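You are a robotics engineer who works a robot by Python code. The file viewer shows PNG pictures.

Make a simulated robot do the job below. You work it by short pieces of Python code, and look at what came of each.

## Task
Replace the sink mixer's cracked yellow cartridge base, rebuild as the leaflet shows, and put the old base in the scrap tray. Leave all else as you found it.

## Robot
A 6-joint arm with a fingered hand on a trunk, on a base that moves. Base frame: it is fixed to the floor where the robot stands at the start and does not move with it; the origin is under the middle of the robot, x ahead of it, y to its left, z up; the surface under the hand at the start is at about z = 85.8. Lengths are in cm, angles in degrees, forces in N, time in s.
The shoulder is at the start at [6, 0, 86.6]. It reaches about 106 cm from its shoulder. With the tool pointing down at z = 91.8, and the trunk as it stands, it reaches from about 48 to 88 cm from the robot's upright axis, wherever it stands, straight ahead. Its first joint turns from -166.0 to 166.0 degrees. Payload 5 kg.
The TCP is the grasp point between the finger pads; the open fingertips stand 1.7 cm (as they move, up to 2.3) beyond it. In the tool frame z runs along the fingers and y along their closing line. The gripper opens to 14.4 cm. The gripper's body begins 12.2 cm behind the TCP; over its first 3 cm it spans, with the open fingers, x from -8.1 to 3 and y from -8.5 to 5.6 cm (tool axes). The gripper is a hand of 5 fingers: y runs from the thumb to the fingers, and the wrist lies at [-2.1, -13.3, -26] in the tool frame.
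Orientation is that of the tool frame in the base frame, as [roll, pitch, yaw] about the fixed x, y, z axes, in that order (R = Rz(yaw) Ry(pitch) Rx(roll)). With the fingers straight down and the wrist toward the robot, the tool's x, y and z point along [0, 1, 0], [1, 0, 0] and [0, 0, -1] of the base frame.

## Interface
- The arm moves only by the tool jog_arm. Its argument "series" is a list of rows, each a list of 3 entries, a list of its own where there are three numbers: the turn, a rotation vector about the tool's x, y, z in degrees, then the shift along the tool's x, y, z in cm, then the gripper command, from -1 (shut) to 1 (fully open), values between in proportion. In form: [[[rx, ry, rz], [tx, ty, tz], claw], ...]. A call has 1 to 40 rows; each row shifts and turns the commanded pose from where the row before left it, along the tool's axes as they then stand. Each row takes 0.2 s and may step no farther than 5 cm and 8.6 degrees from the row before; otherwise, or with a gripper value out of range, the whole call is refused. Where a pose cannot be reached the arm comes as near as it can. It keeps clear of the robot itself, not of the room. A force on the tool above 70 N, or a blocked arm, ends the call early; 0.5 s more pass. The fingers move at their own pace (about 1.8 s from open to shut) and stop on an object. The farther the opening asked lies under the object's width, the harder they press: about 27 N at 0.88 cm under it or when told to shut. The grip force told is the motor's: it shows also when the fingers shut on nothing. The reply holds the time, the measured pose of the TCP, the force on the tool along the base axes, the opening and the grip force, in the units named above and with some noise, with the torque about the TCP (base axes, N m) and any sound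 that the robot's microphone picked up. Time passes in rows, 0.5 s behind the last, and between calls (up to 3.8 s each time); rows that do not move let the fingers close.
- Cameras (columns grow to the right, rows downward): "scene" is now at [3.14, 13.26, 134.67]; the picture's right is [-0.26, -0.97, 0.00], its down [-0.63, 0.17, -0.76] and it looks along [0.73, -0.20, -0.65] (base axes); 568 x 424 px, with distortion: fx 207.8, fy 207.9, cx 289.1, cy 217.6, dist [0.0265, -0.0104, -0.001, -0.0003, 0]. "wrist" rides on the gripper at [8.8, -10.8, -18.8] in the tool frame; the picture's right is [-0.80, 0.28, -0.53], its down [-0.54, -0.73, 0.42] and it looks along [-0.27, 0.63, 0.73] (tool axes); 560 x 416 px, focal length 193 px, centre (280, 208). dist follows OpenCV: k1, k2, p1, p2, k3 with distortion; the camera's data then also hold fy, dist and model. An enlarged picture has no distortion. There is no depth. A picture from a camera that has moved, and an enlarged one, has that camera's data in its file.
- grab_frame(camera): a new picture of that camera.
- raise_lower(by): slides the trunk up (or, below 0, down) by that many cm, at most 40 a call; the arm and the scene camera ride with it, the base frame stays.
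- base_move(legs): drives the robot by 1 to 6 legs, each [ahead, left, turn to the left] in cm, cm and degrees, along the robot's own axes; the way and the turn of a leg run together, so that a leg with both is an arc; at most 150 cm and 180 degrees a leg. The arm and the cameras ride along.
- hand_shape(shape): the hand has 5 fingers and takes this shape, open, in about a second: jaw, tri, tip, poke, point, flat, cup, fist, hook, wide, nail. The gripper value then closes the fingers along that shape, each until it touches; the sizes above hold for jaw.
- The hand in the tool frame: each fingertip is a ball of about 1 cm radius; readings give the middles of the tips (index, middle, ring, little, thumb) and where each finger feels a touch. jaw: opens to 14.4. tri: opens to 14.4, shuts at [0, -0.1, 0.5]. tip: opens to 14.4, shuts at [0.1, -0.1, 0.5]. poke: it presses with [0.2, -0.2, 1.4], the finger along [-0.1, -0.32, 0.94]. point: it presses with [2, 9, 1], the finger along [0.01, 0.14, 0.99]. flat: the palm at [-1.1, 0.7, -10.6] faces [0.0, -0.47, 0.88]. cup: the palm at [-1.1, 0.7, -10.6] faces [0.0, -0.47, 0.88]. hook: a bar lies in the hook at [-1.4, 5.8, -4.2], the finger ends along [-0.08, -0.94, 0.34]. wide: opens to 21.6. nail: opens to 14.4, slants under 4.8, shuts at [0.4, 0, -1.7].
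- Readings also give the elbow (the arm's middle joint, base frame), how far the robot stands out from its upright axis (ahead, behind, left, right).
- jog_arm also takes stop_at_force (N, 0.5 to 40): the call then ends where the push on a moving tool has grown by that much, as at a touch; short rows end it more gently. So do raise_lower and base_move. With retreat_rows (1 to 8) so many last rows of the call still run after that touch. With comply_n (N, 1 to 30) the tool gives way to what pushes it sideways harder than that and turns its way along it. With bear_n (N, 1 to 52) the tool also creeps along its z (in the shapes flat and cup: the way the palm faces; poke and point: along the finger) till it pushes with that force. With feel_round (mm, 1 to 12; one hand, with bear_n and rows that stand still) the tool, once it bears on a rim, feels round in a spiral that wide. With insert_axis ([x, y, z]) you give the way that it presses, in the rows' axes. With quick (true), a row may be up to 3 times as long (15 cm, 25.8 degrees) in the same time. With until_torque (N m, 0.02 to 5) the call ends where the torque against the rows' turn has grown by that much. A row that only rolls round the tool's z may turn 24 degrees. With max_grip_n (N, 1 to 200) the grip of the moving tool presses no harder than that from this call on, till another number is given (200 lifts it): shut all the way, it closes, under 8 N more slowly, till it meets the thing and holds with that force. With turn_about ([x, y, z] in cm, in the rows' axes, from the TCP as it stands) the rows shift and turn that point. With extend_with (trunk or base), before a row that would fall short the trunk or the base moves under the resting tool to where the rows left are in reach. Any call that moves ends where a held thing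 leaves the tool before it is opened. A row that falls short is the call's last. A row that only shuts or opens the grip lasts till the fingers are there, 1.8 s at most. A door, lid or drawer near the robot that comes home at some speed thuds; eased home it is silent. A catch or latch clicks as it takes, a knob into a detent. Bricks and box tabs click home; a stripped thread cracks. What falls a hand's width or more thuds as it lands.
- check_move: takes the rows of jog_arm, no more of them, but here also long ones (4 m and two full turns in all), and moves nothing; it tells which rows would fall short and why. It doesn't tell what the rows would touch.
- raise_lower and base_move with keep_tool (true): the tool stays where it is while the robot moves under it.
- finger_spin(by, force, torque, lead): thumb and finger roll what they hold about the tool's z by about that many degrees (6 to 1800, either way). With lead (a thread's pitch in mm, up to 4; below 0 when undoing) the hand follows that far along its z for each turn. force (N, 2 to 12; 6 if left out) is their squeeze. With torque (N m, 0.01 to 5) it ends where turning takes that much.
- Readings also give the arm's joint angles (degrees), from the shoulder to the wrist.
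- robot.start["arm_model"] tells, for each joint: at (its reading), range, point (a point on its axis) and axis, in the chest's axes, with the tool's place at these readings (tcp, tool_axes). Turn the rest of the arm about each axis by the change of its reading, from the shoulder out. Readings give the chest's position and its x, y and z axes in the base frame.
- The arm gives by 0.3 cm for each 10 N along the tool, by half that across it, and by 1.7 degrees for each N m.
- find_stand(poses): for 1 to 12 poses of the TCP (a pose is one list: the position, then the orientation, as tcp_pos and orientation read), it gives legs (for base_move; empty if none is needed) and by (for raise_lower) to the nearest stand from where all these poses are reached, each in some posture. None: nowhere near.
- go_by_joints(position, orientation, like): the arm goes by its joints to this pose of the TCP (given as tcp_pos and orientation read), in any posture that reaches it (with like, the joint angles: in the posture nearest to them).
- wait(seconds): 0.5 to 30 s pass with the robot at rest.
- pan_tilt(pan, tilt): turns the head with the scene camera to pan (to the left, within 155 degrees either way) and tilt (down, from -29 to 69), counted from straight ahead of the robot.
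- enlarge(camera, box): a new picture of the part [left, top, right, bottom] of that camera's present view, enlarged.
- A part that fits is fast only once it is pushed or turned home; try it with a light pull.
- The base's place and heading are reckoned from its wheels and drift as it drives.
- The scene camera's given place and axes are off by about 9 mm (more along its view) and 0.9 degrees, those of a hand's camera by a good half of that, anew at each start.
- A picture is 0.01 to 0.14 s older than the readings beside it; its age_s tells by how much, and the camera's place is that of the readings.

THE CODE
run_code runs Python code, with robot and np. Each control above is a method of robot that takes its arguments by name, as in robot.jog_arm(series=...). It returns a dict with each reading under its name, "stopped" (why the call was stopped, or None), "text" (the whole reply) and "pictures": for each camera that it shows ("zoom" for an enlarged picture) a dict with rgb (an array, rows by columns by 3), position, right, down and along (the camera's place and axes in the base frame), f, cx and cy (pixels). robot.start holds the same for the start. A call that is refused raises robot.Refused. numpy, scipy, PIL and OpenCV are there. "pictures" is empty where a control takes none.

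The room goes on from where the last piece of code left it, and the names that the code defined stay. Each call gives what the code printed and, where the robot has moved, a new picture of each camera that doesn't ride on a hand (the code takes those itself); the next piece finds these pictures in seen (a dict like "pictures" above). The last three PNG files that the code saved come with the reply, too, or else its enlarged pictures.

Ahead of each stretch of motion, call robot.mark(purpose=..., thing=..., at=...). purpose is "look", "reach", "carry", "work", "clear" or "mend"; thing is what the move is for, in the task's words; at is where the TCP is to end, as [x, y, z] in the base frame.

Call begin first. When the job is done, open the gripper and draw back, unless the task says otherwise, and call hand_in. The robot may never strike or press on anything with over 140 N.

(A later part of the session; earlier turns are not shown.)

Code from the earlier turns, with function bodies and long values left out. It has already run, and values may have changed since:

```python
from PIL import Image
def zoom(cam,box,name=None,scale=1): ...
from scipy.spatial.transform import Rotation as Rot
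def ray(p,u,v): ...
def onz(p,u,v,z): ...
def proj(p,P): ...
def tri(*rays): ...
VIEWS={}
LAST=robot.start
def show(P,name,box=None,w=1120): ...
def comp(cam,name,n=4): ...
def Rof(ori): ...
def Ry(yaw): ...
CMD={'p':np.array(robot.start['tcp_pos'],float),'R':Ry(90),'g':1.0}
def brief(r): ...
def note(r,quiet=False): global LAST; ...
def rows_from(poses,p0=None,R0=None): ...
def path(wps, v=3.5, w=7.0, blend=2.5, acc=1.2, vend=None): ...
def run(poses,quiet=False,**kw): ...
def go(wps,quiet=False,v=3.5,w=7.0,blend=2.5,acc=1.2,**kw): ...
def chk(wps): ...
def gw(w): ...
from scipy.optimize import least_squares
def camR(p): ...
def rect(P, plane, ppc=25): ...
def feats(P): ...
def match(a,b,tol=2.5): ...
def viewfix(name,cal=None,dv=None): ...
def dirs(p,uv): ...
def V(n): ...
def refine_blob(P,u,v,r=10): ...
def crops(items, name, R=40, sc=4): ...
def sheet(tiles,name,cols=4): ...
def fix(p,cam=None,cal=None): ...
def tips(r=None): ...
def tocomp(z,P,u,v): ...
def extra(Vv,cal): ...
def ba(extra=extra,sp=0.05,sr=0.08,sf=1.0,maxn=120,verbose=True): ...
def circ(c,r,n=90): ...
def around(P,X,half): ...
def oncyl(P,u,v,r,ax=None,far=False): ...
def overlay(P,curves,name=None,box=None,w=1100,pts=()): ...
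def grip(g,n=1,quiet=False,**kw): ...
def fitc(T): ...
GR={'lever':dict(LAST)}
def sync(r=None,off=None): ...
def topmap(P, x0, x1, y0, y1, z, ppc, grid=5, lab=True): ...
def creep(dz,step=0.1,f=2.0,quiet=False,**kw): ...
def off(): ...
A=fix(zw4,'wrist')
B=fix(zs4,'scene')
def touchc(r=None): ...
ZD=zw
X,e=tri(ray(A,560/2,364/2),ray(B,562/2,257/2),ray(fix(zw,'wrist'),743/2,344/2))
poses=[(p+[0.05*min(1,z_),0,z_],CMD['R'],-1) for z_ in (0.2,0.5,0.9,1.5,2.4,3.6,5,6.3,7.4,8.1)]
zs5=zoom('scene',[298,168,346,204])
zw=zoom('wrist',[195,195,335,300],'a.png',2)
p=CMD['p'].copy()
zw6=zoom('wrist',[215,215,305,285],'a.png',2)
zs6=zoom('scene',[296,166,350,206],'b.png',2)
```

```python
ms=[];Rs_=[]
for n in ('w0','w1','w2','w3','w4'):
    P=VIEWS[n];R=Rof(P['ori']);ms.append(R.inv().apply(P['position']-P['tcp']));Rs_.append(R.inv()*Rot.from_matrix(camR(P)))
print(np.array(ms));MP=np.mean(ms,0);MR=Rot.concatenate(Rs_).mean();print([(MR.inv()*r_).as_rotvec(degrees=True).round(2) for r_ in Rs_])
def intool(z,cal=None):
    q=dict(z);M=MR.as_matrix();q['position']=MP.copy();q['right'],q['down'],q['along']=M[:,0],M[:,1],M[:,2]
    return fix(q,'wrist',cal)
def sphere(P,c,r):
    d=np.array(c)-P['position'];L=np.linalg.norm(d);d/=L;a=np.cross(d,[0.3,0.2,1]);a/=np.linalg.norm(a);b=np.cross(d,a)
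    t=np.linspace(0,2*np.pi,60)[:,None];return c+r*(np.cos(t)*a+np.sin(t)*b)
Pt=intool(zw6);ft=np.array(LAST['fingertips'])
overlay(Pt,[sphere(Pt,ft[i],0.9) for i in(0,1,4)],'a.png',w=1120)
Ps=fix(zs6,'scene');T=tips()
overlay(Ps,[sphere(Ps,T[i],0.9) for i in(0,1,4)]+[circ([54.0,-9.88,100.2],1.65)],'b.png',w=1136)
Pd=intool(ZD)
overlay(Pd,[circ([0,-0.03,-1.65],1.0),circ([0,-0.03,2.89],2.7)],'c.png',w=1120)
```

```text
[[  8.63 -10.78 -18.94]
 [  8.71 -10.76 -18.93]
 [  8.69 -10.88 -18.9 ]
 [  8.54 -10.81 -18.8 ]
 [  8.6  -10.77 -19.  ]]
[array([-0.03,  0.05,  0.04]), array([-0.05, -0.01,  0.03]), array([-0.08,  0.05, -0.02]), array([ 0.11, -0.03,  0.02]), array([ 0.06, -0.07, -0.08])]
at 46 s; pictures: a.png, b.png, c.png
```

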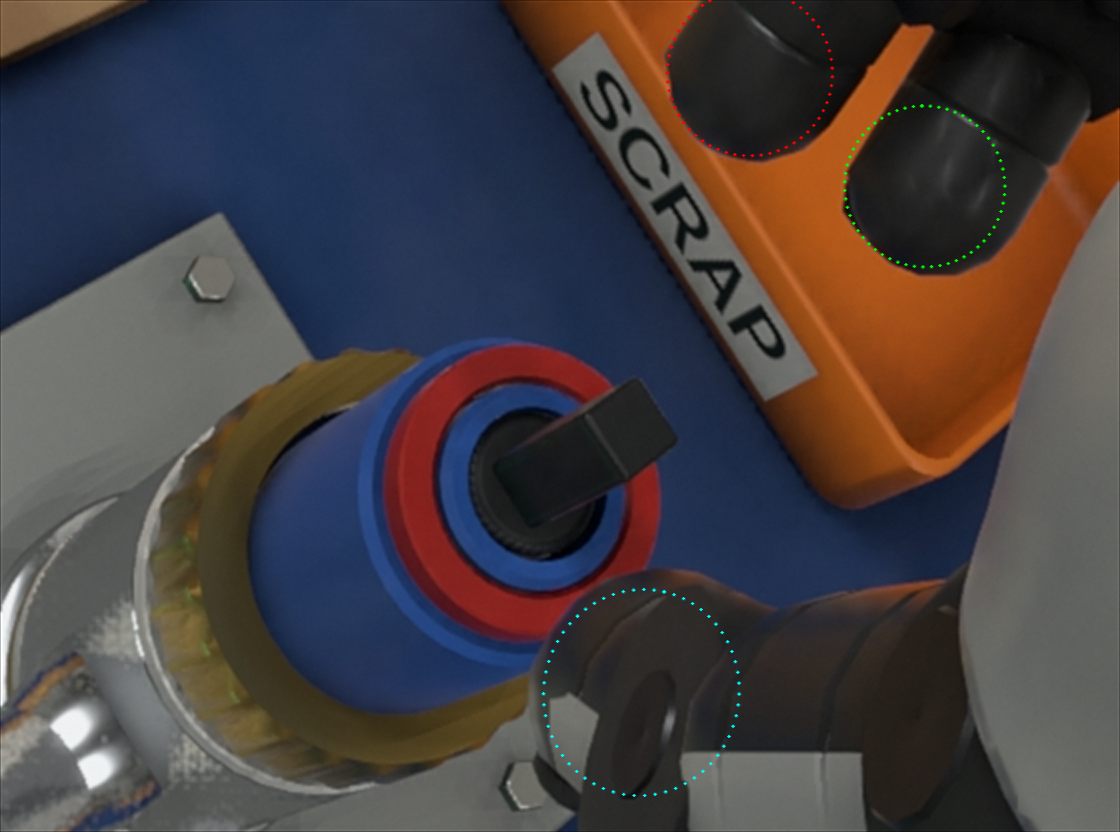

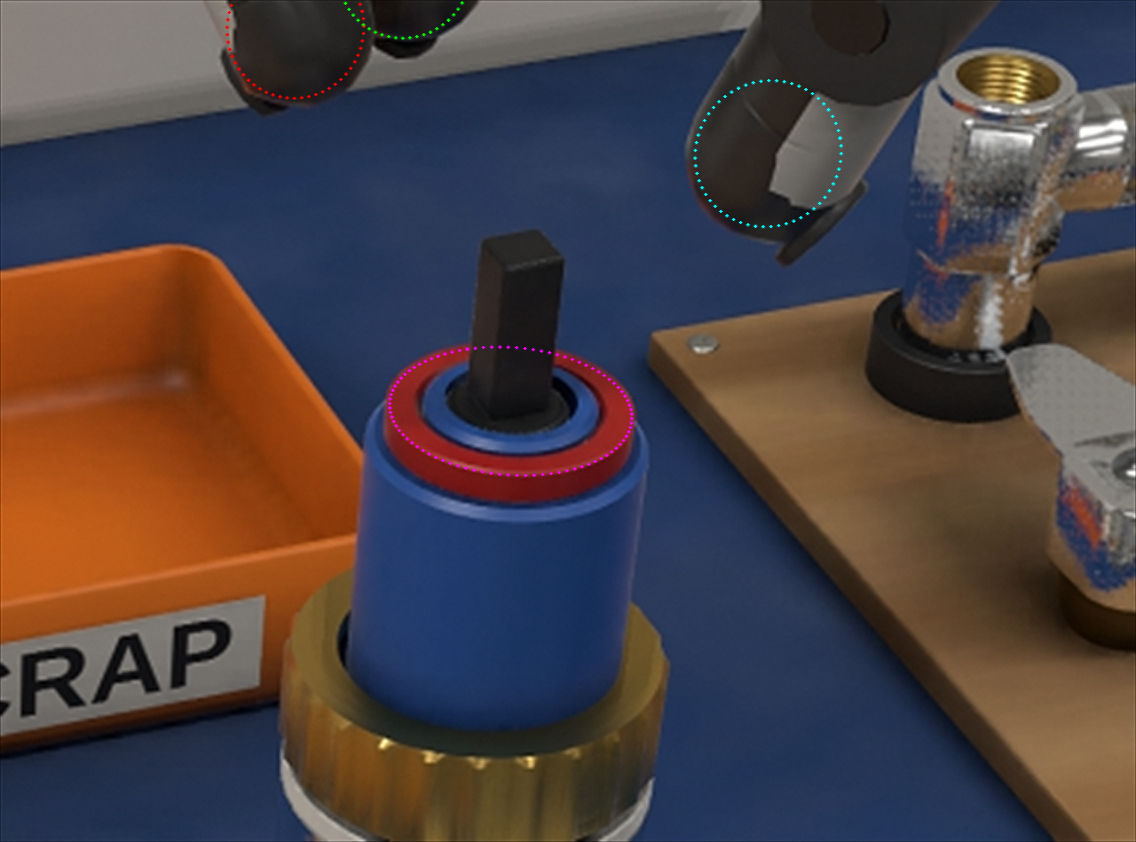

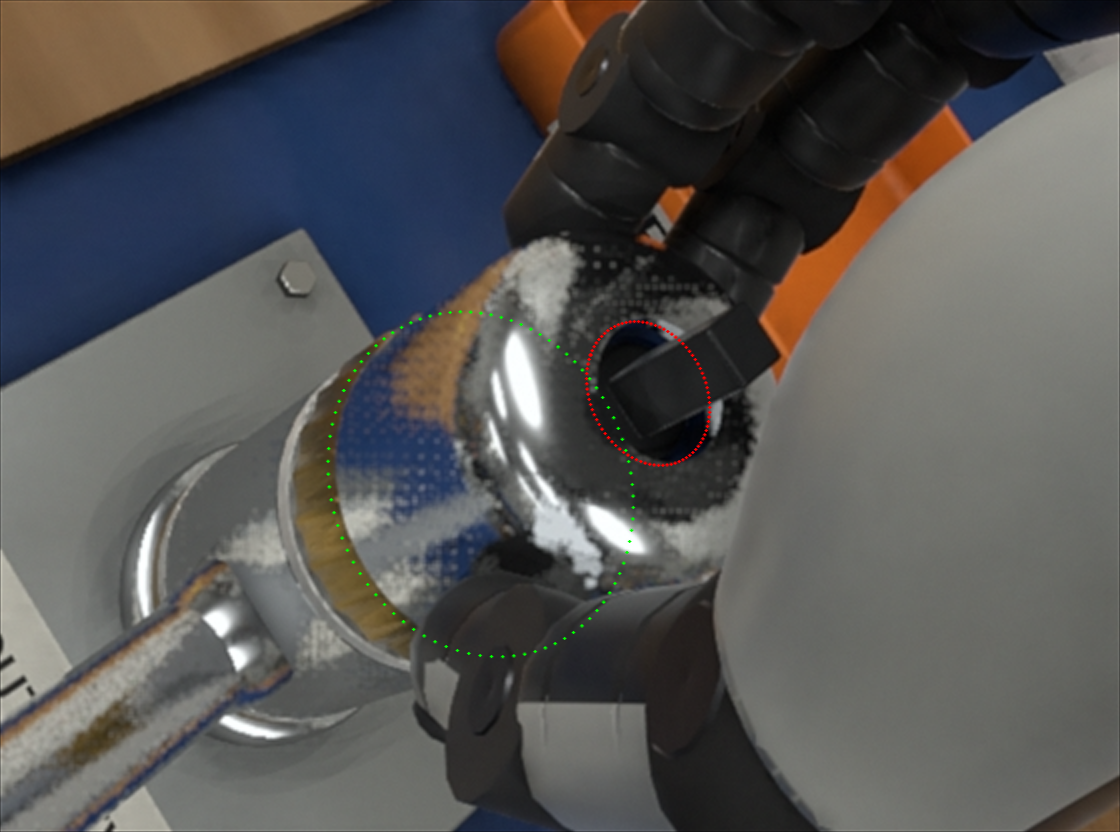

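```python
from scipy.ndimage import map_coordinates,gaussian_filter
def edgepts(P,c,r,arc=(0,360),span=0.15,n=72,chan=None,sign=0):
    # strongest colour edge near a level circle; gives pixels
    im=gaussian_filter(P['rgb'].astype(float),(0.8,0.8,0))
    if chan is not None: im=chan(im)[...,None]
    out=[];s=np.linspace(-span,span,41)
    for a in np.radians(np.linspace(arc[0],arc[1],n,endpoint=False)):
        X=np.array(c)+np.outer(r+s,[np.cos(a),np.sin(a),0]);uv=proj(P,X)
        if uv.min()<2 or uv[:,0].max()>im.shape[1]-2 or uv[:,1].max()>im.shape[0]-2: continue
        pr=np.stack([map_coordinates(im[...,k_],[uv[:,1]-.5,uv[:,0]-.5],order=3 if False else 1) for k_ in range(im.shape[2])],1)
        gr=np.gradient(pr,axis=0); g=np.linalg.norm(gr,axis=1) if not sign else np.maximum(sign*gr[:,0],0)
        i=g.argmax()
        if i in(0,40) or g[i]<0.3: continue
        w=np.maximum(g-0.6*g[i],0)*(abs(np.arange(41)-i)<7)
        out.append((uv*w[:,None]).sum(0)/w.sum())
    return np.array(out)
def fitcirc(P,uv,z,r=None):
    X=np.array([onz(P,u,v,z) for u,v in uv])[:,:2];c0=X.mean(0)
    f=lambda x:np.linalg.norm(X-x[:2],axis=1)-(x[2] if r is None else r)
    s=least_squares(f,np.r_[c0,1.5] if r is None else c0,loss='cauchy',f_scale=0.015)
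    s=least_squares(f,s.x,loss='cauchy',f_scale=0.01)
    return s.x,float(np.median(abs(s.fun))),len(X)
red=lambda im:im[...,0]-im[...,2]
Pw=fix(zw6,'wrist')
ui=edgepts(Pw,[54.05,-9.88,100.25],1.25,span=0.22,chan=red,sign=1)
us=edgepts(Ps,[54.0,-9.88,100.22],1.25,span=0.22,chan=red,sign=1)
for z_ in (100.0,100.2,100.4): print(z_,fitcirc(Pw,ui,z_),fitcirc(Ps,us,z_))
cs=[circ([54.03,-9.88,100.25],1.66),circ([54.03,-9.88,100.25],1.23),circ([54.03,-9.88,99.6],1.9),circ([54.03,-9.88,96.25],2.0)]
overlay(Pw,cs,'a.png',w=1120);overlay(Ps,cs,'b.png',w=1120)
def camtcp(z):
    R=Rot.from_matrix(camR(z))*MR.inv();return z['position']-R.apply(MP),R.as_euler('xyz',degrees=True)
print(camtcp(zw6),LAST['tcp_pos'])
```

```text
100.0 (array([54.15, -9.94,  1.24]), 0.004815026570445413, 68) (array([ 54.35, -10.02,   1.25]), 0.010392671298361966, 63)
100.2 (array([54.04, -9.93,  1.23]), 0.004782218140053085, 68) (array([54.05, -9.89,  1.24]), 0.010346961125264231, 63)
100.4 (array([53.93, -9.92,  1.22]), 0.0047494665431381256, 68) (array([53.75, -9.75,  1.23]), 0.010300944465396533, 63)
(array([ 54.07, -10.02, 105.55]), array([-179.67,   -0.07,  122.01])) [54.12, -9.98, 105.68]
at 46 s; pictures: a.png, b.png
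```

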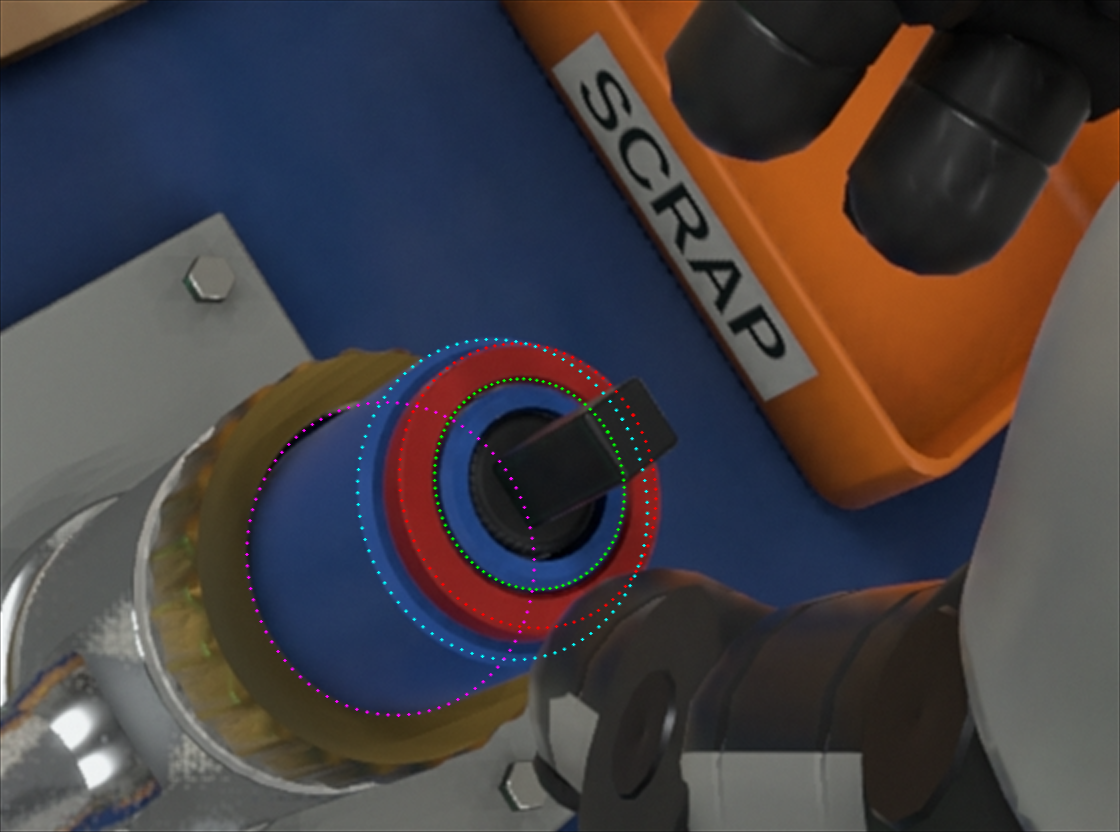

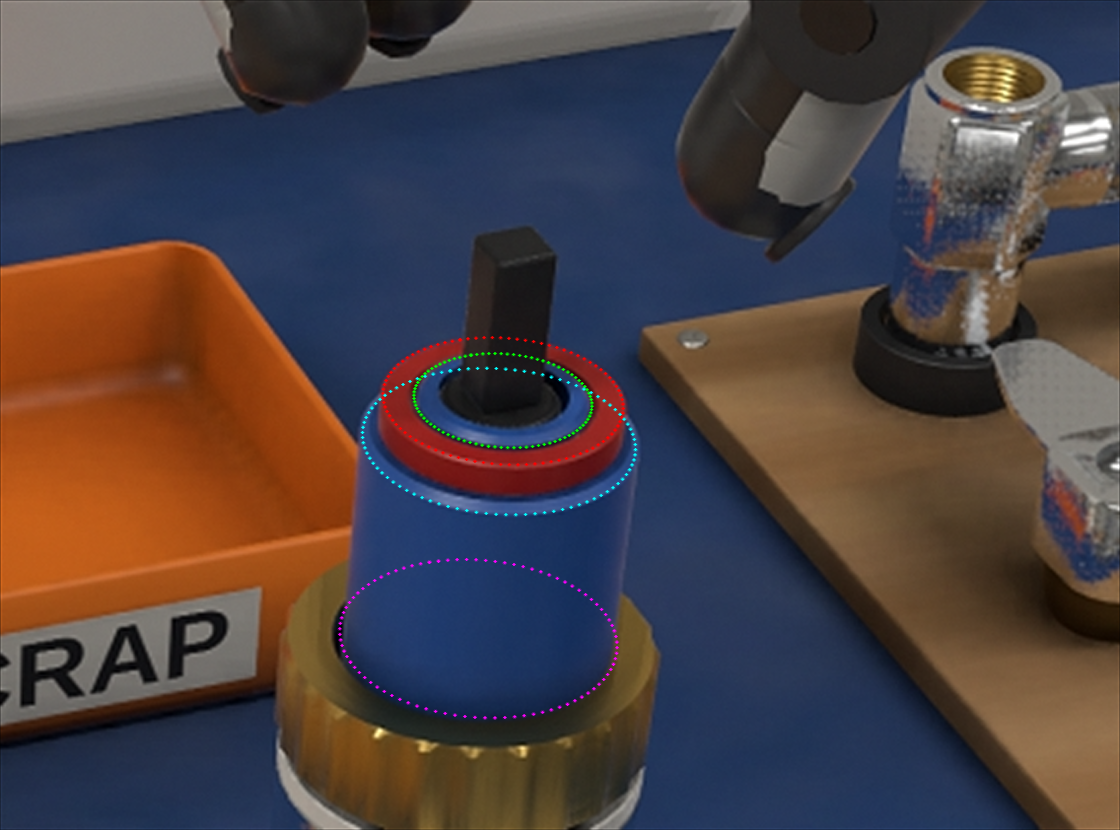

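```python
AX=np.array([54.04,-9.92])
def peek():
    return robot.enlarge(camera='wrist',box=[215,200,305,267])['pictures']['zoom']
def resync(z=None,rot=True):
    z=z or peek(); p,e=camtcp(z); old=CMD['p'].copy()
    CMD['p']=0.75*p+0.25*np.array(LAST['tcp_pos'])
    if rot: CMD['R']=Rof(e)
    print('resync',CMD['p']-old,e)
def where(z=None):
    z=z or peek(); p,e=camtcp(z); print('cam tcp',p,e); return p
resync(zw6)
r=go([((*AX,100.8),122,gw(4.0))],v=1.6)
where()
r=grip(-1,2,max_grip_n=10)
zw=peek();where(zw);print(fitc(tips()),touchc())
Image.fromarray(zw['rgb']).resize((1120,832),Image.LANCZOS).save('a.png');zs=zoom('scene',[296,166,350,206],'b.png',2)
```

```text
resync [ 0.08 -0.13 -0.02] [-179.67   -0.07  122.01]
clock: 47.4
tcp_pos: [54.05, -9.63, 100.77]
orientation: [179.6, -0.1, 122.3]
ft_force: [0.6, -0.2, -0.4]
moment: [0.0, 0.0, -0.04]
grip_width: 3.8
grip_force: 0.1
fingertips: [[1.2, 2.93, 0.65], [-1.16, 3.01, 0.65], [-3.54, -1.04, -7.73], [-5.18, -1.26, -8.85], [-0.05, -2.97, 0.38]]
joint angles: [26.4, -4.4, 0.0, 93.3, 7.8, 86.1, -88.4]
joints allow a turn about the tool's z of: [160.0, -60.0]
meas-cmd [ 0.01  0.29 -0.03] [-0.4  0.1 -0.3] stopped: None
cam tcp [ 54.05  -9.73 100.86] [179.69  -0.13 122.22]
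clock: 48.7
tcp_pos: [54.0, -9.76, 101.06]
orientation: [179.6, 0.1, 122.0]
ft_force: [-0.8, 0.0, 2.2]
mean force: [-0.16, 0.05, 0.65]
moment: [-0.01, 0.0, 0.03]
grip_width: 2.46
grip_force: 7.4
fingertips: [[1.21, 2.12, 0.49], [-1.25, 2.21, 0.58], [-3.54, -1.05, -8.21], [-5.14, -1.05, -9.06], [-0.05, -2.34, 0.3]]
touch: [[0.83, 1.52, 0.9], [-0.86, 1.67, 0.88], -, -, [-0.14, -1.6, 0.88]]
joint angles: [26.4, -4.5, 0.0, 93.2, 7.8, 86.2, -88.5]
joints allow a turn about the tool's z of: [160.0, -60.0]
meas-cmd [-0.04  0.16  0.26] [-0.4 -0.1 -0. ] stopped: None
cam tcp [ 54.06  -9.73 100.9 ] [179.7   -0.08 121.94]
(array([54.12, -9.8 ]), np.float64(2.4222370582459294)) (array([54.18, -9.82]), np.float64(1.7128195906097985))
at 49 s; pictures: scene, a.png, b.png
```

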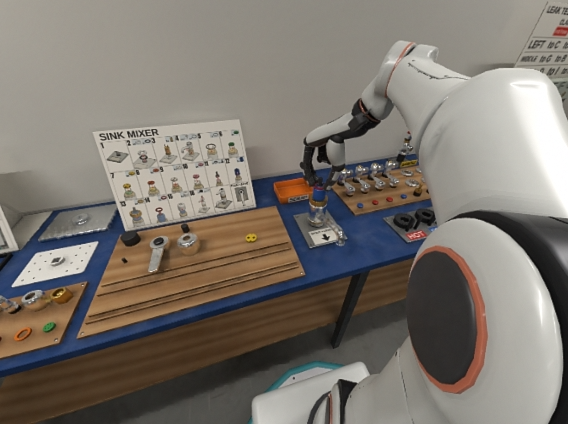

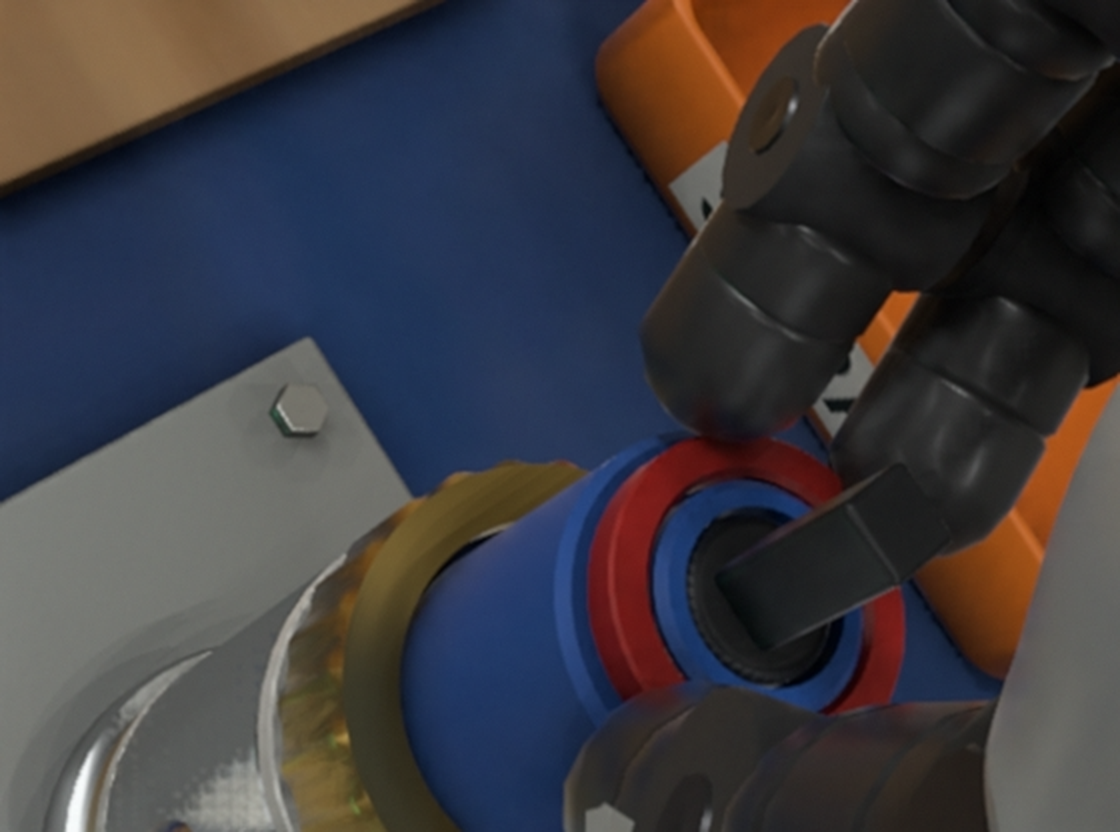

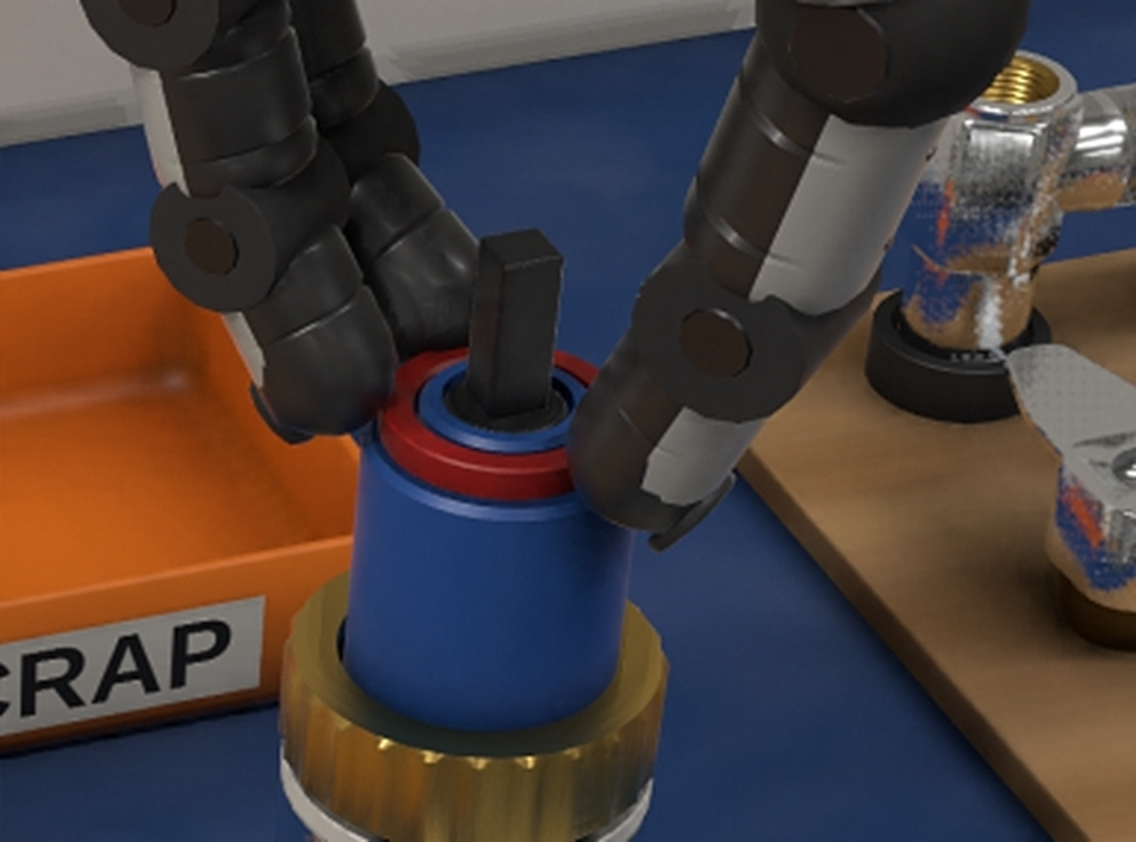

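```python
def Rt(yaw,tilt=-2.2): return Ry(yaw)*Rot.from_euler('x',tilt,degrees=True)
robot.mark(purpose='mend',thing='red ring',at=[54.04,-9.92,100.7])
p=CMD['p'].copy();R1=CMD['R']*Rot.from_euler('x',-2.0,degrees=True)
q=p+[0.0,-0.13,-0.2]
r=run([(p,CMD['R'],gw(3.2)),(q,R1,gw(3.2)),(q,R1,gw(3.2)),(q,R1,-1),(q,R1,-1)],max_grip_n=8)
zw=peek();where(zw);print(tips()[[0,1,4]],fitc(tips()),touchc())
Image.fromarray(zw['rgb']).resize((1120,832),Image.LANCZOS).save('a.png');zs=zoom('scene',[296,166,350,206],'b.png',2)
```

```text
clock: 51.4
tcp_pos: [54.09, -9.87, 100.79]
orientation: [177.8, 0.2, 122.1]
ft_force: [-1.1, -1.2, 3.0]
mean force: [-0.14, 0.01, 1.67]
moment: [-0.01, -0.03, 0.01]
grip_width: 2.59
grip_force: 6.7
fingertips: [[1.29, 2.25, 0.53], [-1.27, 2.35, 0.58], [-3.64, -0.89, -8.71], [-5.24, -0.97, -9.44], [-0.05, -2.34, 0.3]]
touch: [[0.87, 1.53, 0.73], [-0.65, 1.7, 1.32], -, -, [-0.1, -1.68, 0.7]]
joint angles: [27.6, -5.1, 0.0, 94.7, 10.4, 85.1, -90.1]
joints allow a turn about the tool's z of: [160.0, -60.0]
meas-cmd [0.05 0.18 0.19] [-0.2  -0.2  -0.11] stopped: None
cam tcp [ 54.06  -9.91 100.93] [177.88  -0.03 122.06]
[[ 55.33  -7.57 100.34]
 [ 56.77  -9.69 100.31]
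 [ 52.15 -11.15 100.4 ]] (array([54.28, -9.84]), np.float64(2.5006380685544256)) (array([54.22, -9.9 ]), np.float64(1.7474334221143382))
at 51 s; pictures: scene, a.png, b.png
```

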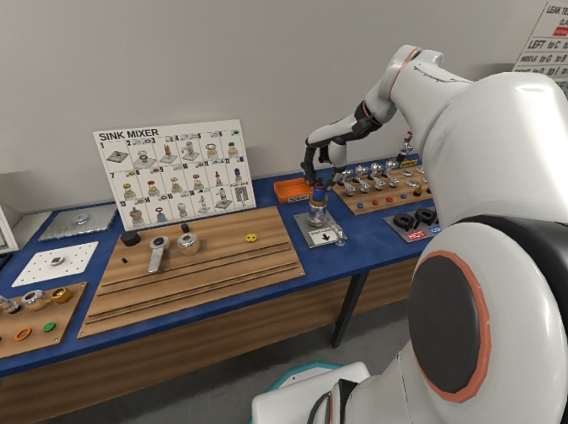

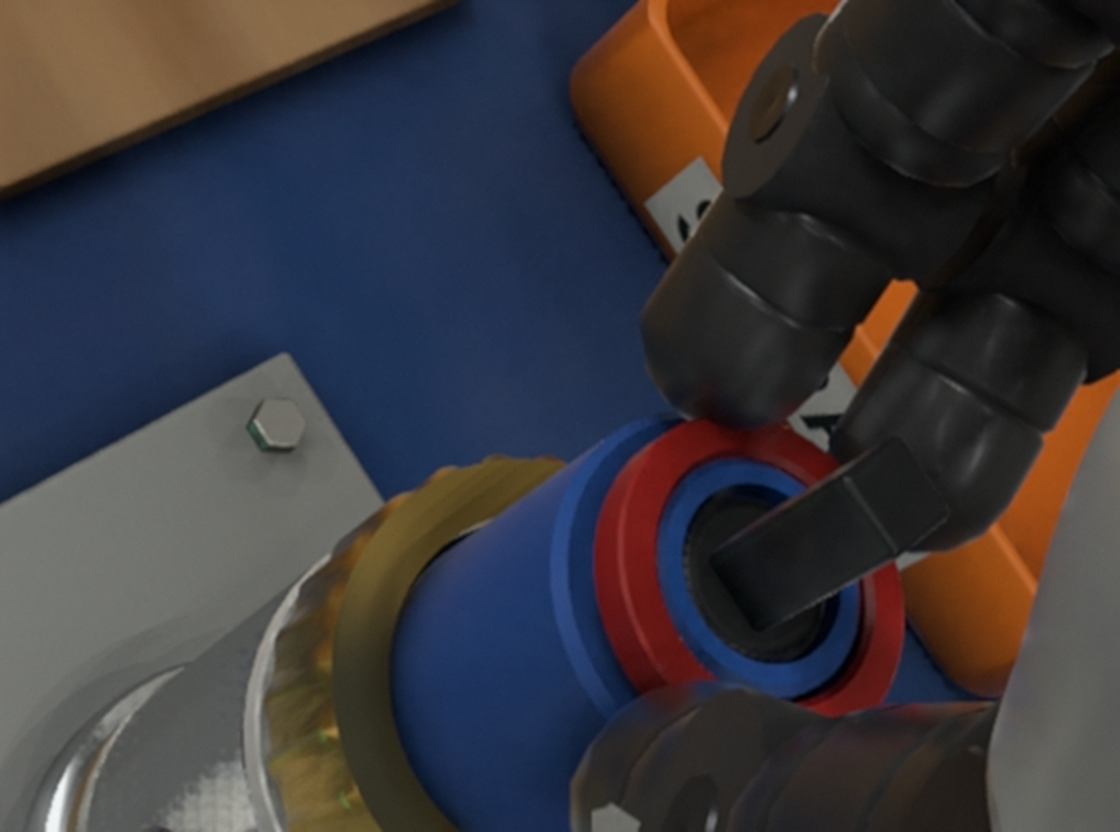

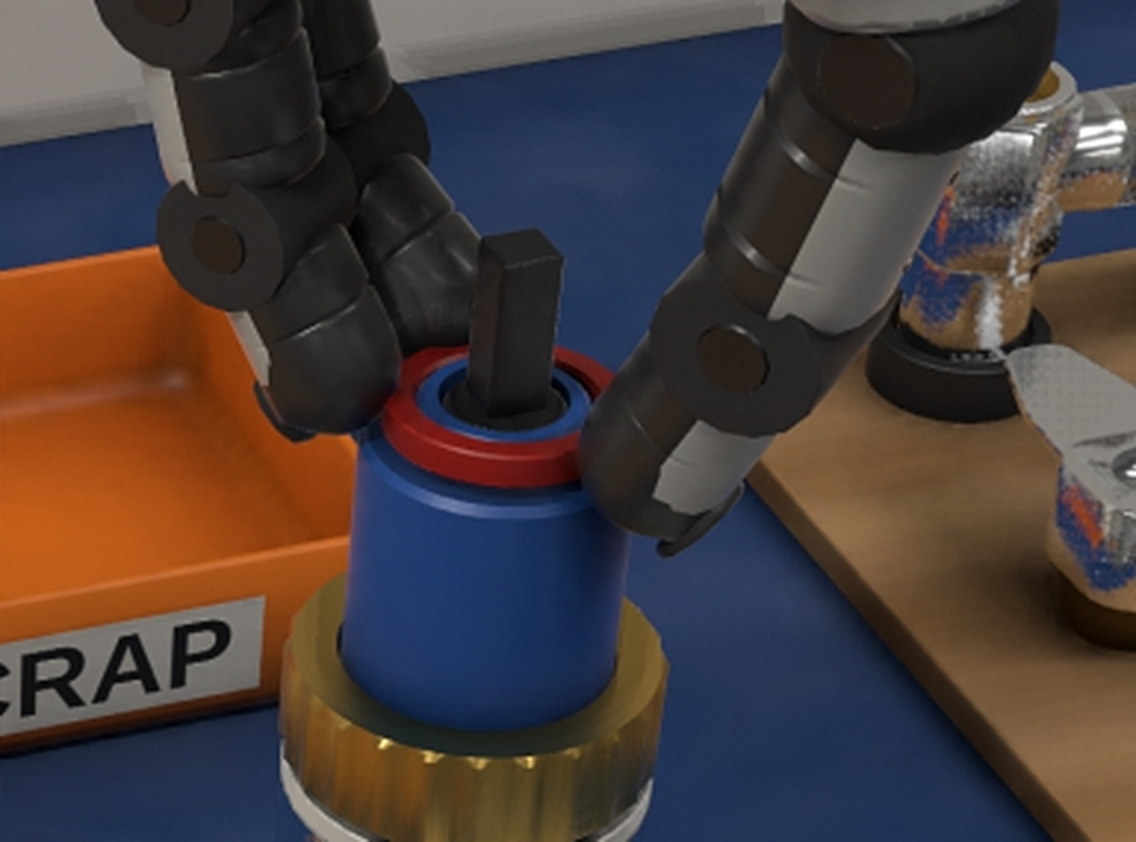

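```python
GR['ring']=dict(LAST)
robot.mark(purpose='carry',thing='red ring',at=[52.55,29.35,91.7])
p=CMD['p'].copy()
r=go([(p+[0,0,4.3],None,None)],v=1.0,acc=0.3)
zr=peek();where(zr)
Image.fromarray(zr['rgb']).resize((1120,832),Image.LANCZOS).save('a.png');zsr=zoom('scene',[296,156,350,196],'b.png',2)
```

```text
clock: 53.6
tcp_pos: [54.0, -10.04, 105.01]
orientation: [177.8, 0.0, 122.1]
ft_force: [0.3, -0.5, 0.1]
moment: [0.0, 0.0, 0.02]
grip_width: 2.02
grip_force: 3.9
fingertips: [[1.21, 1.77, 0.5], [-1.27, 2.01, 0.63], [-3.65, -0.81, -8.86], [-5.19, -1.06, -9.61], [0.01, -2.02, 0.43]]
touch: [-, [-0.68, 1.56, 1.75], -, -, [0.13, -1.14, 0.67]]
joint angles: [27.7, -4.1, 0.0, 87.9, 7.0, 91.4, -89.3]
joints allow a turn about the tool's z of: [150.0, -60.0]
meas-cmd [-0.04  0.01  0.11] [-0.2  0.  -0.1] stopped: None
cam tcp [ 53.97 -10.08 104.75] [177.87  -0.03 122.11]
at 54 s; pictures: scene, a.png, b.png
```

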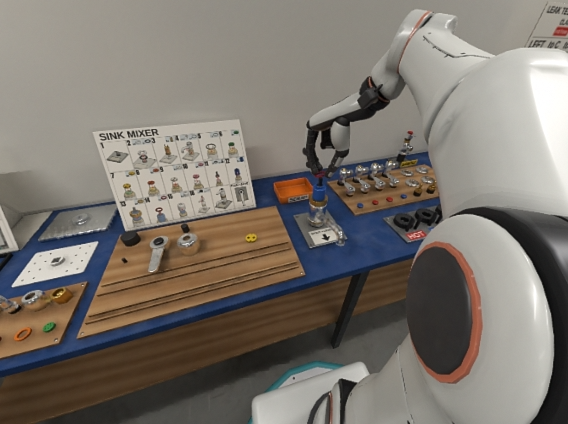

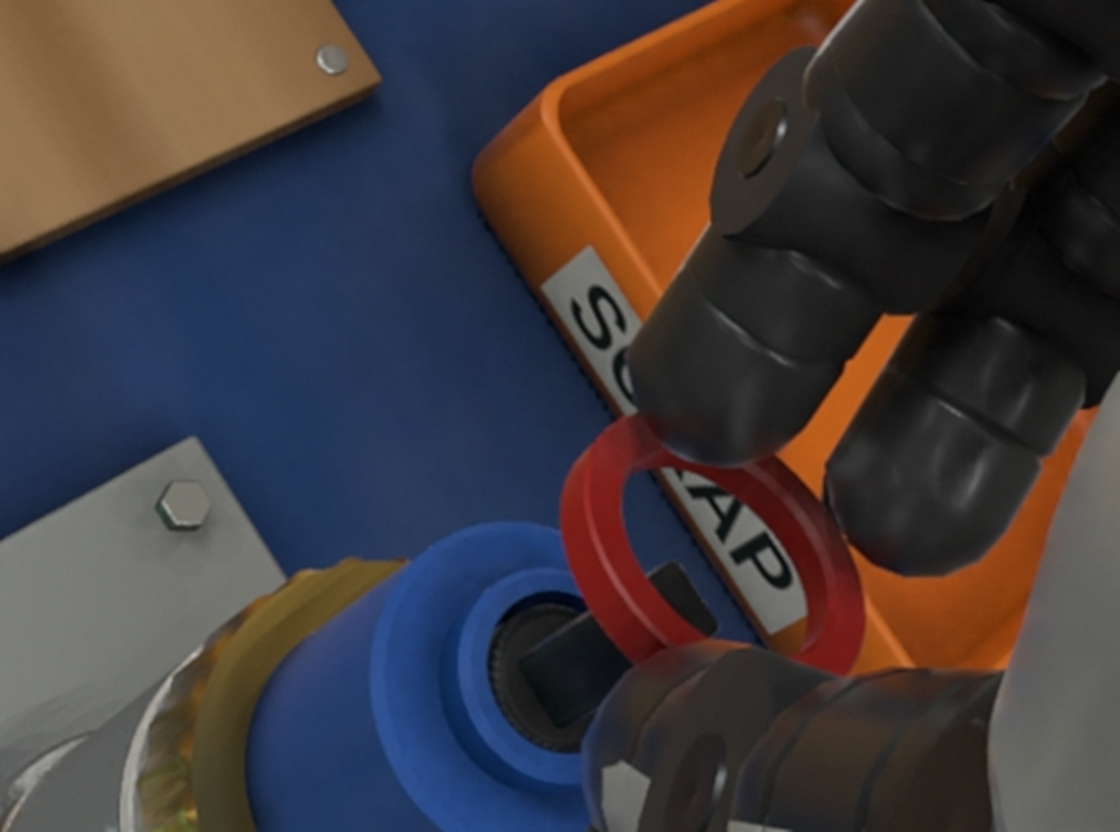

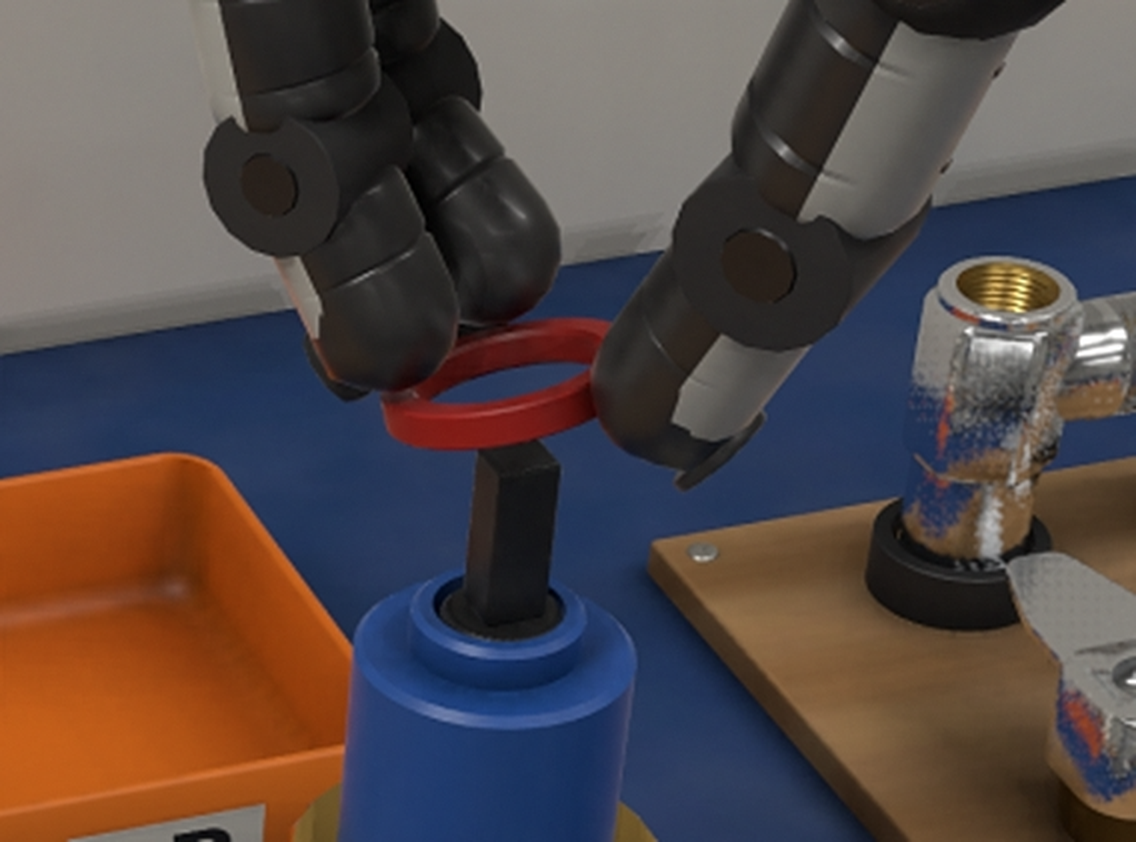

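```python
note(robot.wait(seconds=2.0))
zr2=peek()
Image.fromarray(zr2['rgb']).resize((1120,832),Image.LANCZOS).save('a.png');z=zoom('scene',[296,156,350,196],'b.png',2)
```

```text
clock: 55.6
tcp_pos: [54.01, -10.03, 105.0]
orientation: [177.8, -0.1, 122.1]
ft_force: [1.0, 0.7, 0.6]
mean force: [0.1, 0.03, 0.12]
moment: [0.0, 0.03, 0.0]
grip_width: 1.88
grip_force: 3.7
fingertips: [[1.21, 1.77, 0.5], [-1.27, 2.01, 0.63], [-3.65, -0.81, -8.86], [-5.19, -1.06, -9.61], [0.01, -2.03, 0.39]]
touch: [-, [-0.76, 1.63, 1.71], -, -, [0.02, -1.23, 0.73]]
joint angles: [27.7, -4.1, 0.0, 87.9, 7.0, 91.4, -89.3]
at 56 s; pictures: scene, a.png, b.png
```

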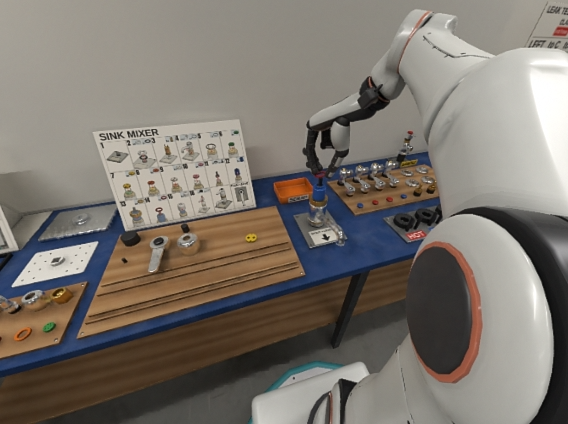

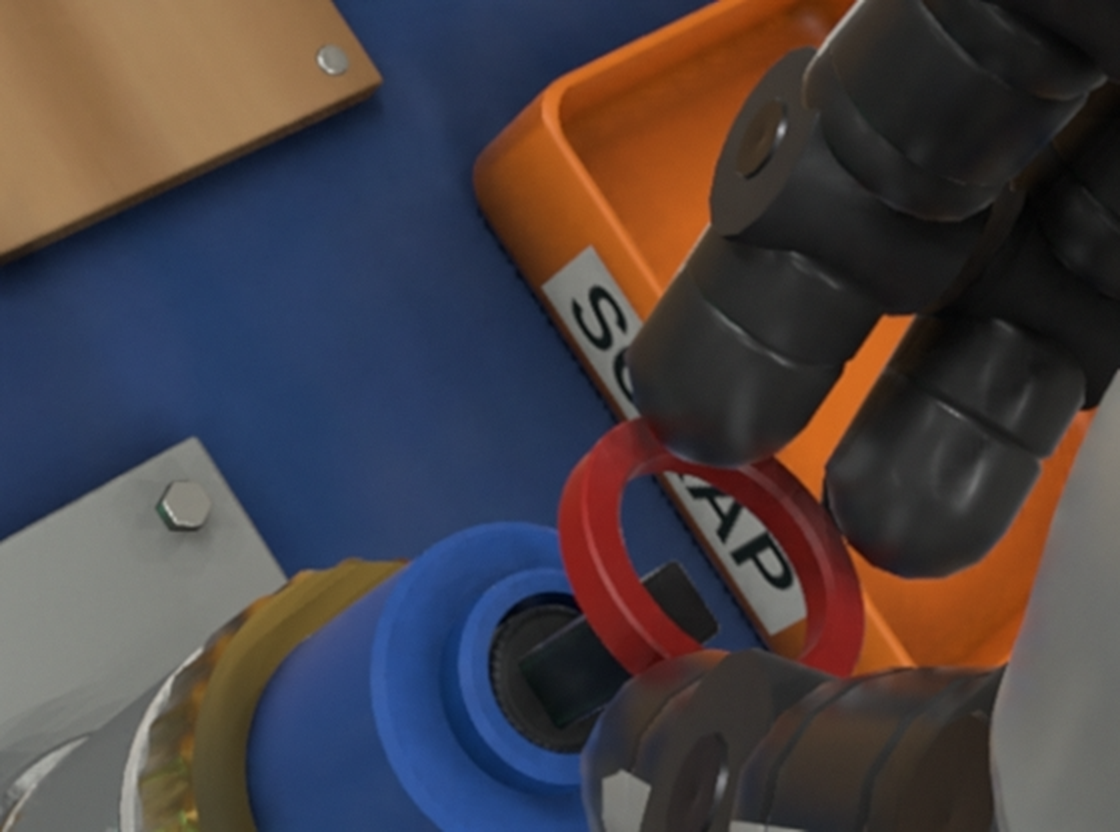

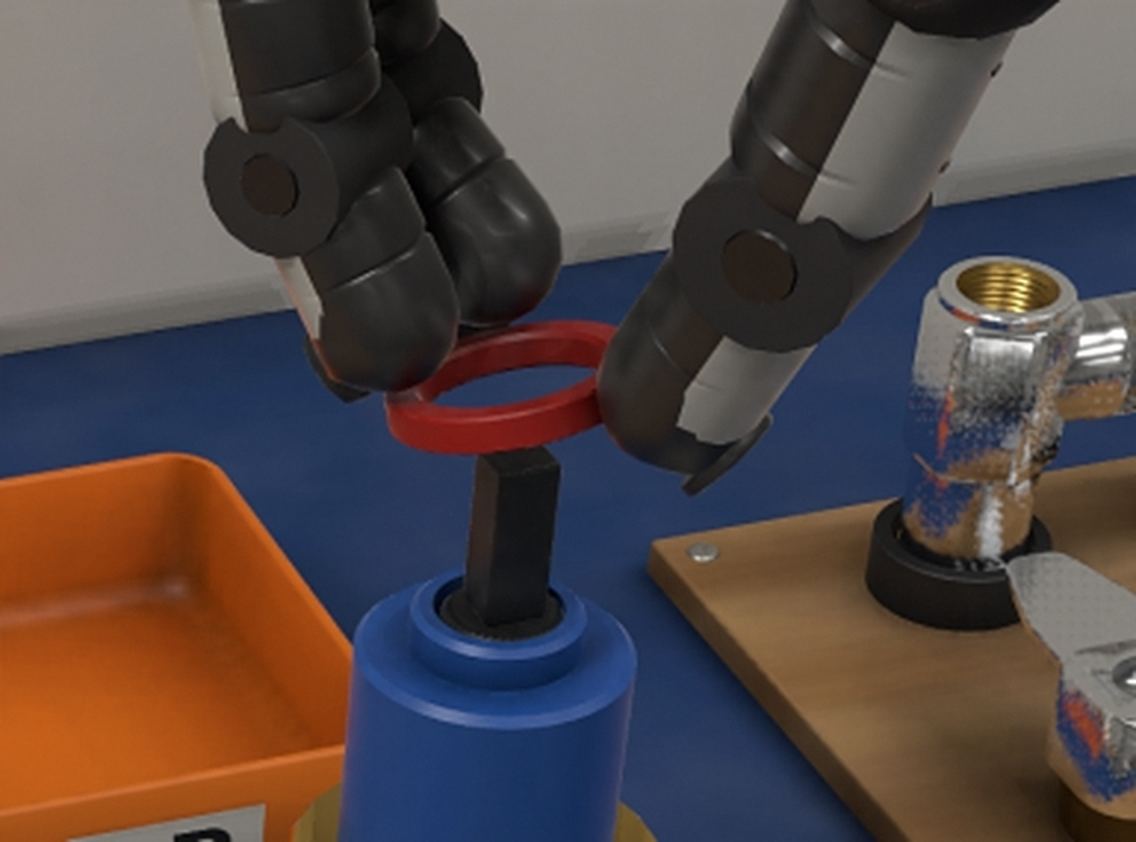

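```python
robot.mark(purpose='carry',thing='red ring',at=[52.5,5,87.8])
p=CMD['p'].copy()
R2=Rt(122,-10)
r=go([(p+[0,0,1.8],None,None),((53.3,-2,106),Rt(122,-4),None),((52.5,5,96),R2,None),((52.5,5,88.4),R2,None)],v=3.0,blend=3,acc=0.7)
zw=peek();where(zw)
Image.fromarray(zw['rgb']).resize((1120,832),Image.LANCZOS).save('a.png');z=zoom('scene',[245,210,305,255],'b.png',2)
```

```text
clock: 58.9
tcp_pos: [52.52, 5.11, 88.54]
orientation: [169.7, 0.0, 122.1]
ft_force: [0.0, -0.1, 0.2]
moment: [-0.01, -0.02, -0.03]
grip_width: 1.7
grip_force: 7.8
fingertips: [[1.21, 1.77, 0.5], [-1.16, 2.0, 0.64], [-3.49, -0.59, -9.23], [-5.37, -0.83, -10.05], [-0.04, -2.03, 0.35]]
touch: [[0.82, 1.91, 1.68], [-0.58, 1.59, 1.73], -, -, [-0.01, -1.2, 0.69]]
joint angles: [10.7, -17.6, 0.0, 126.9, 34.2, 49.8, -83.5]
joints allow a turn about the tool's z of: [20.0, -80.0]
meas-cmd [0.02 0.11 0.14] [-0.3   0.02 -0.1 ] stopped: None
cam tcp [52.54  5.12 88.36] [169.73  -0.16 121.99]
at 59 s; pictures: scene, a.png, b.png
```

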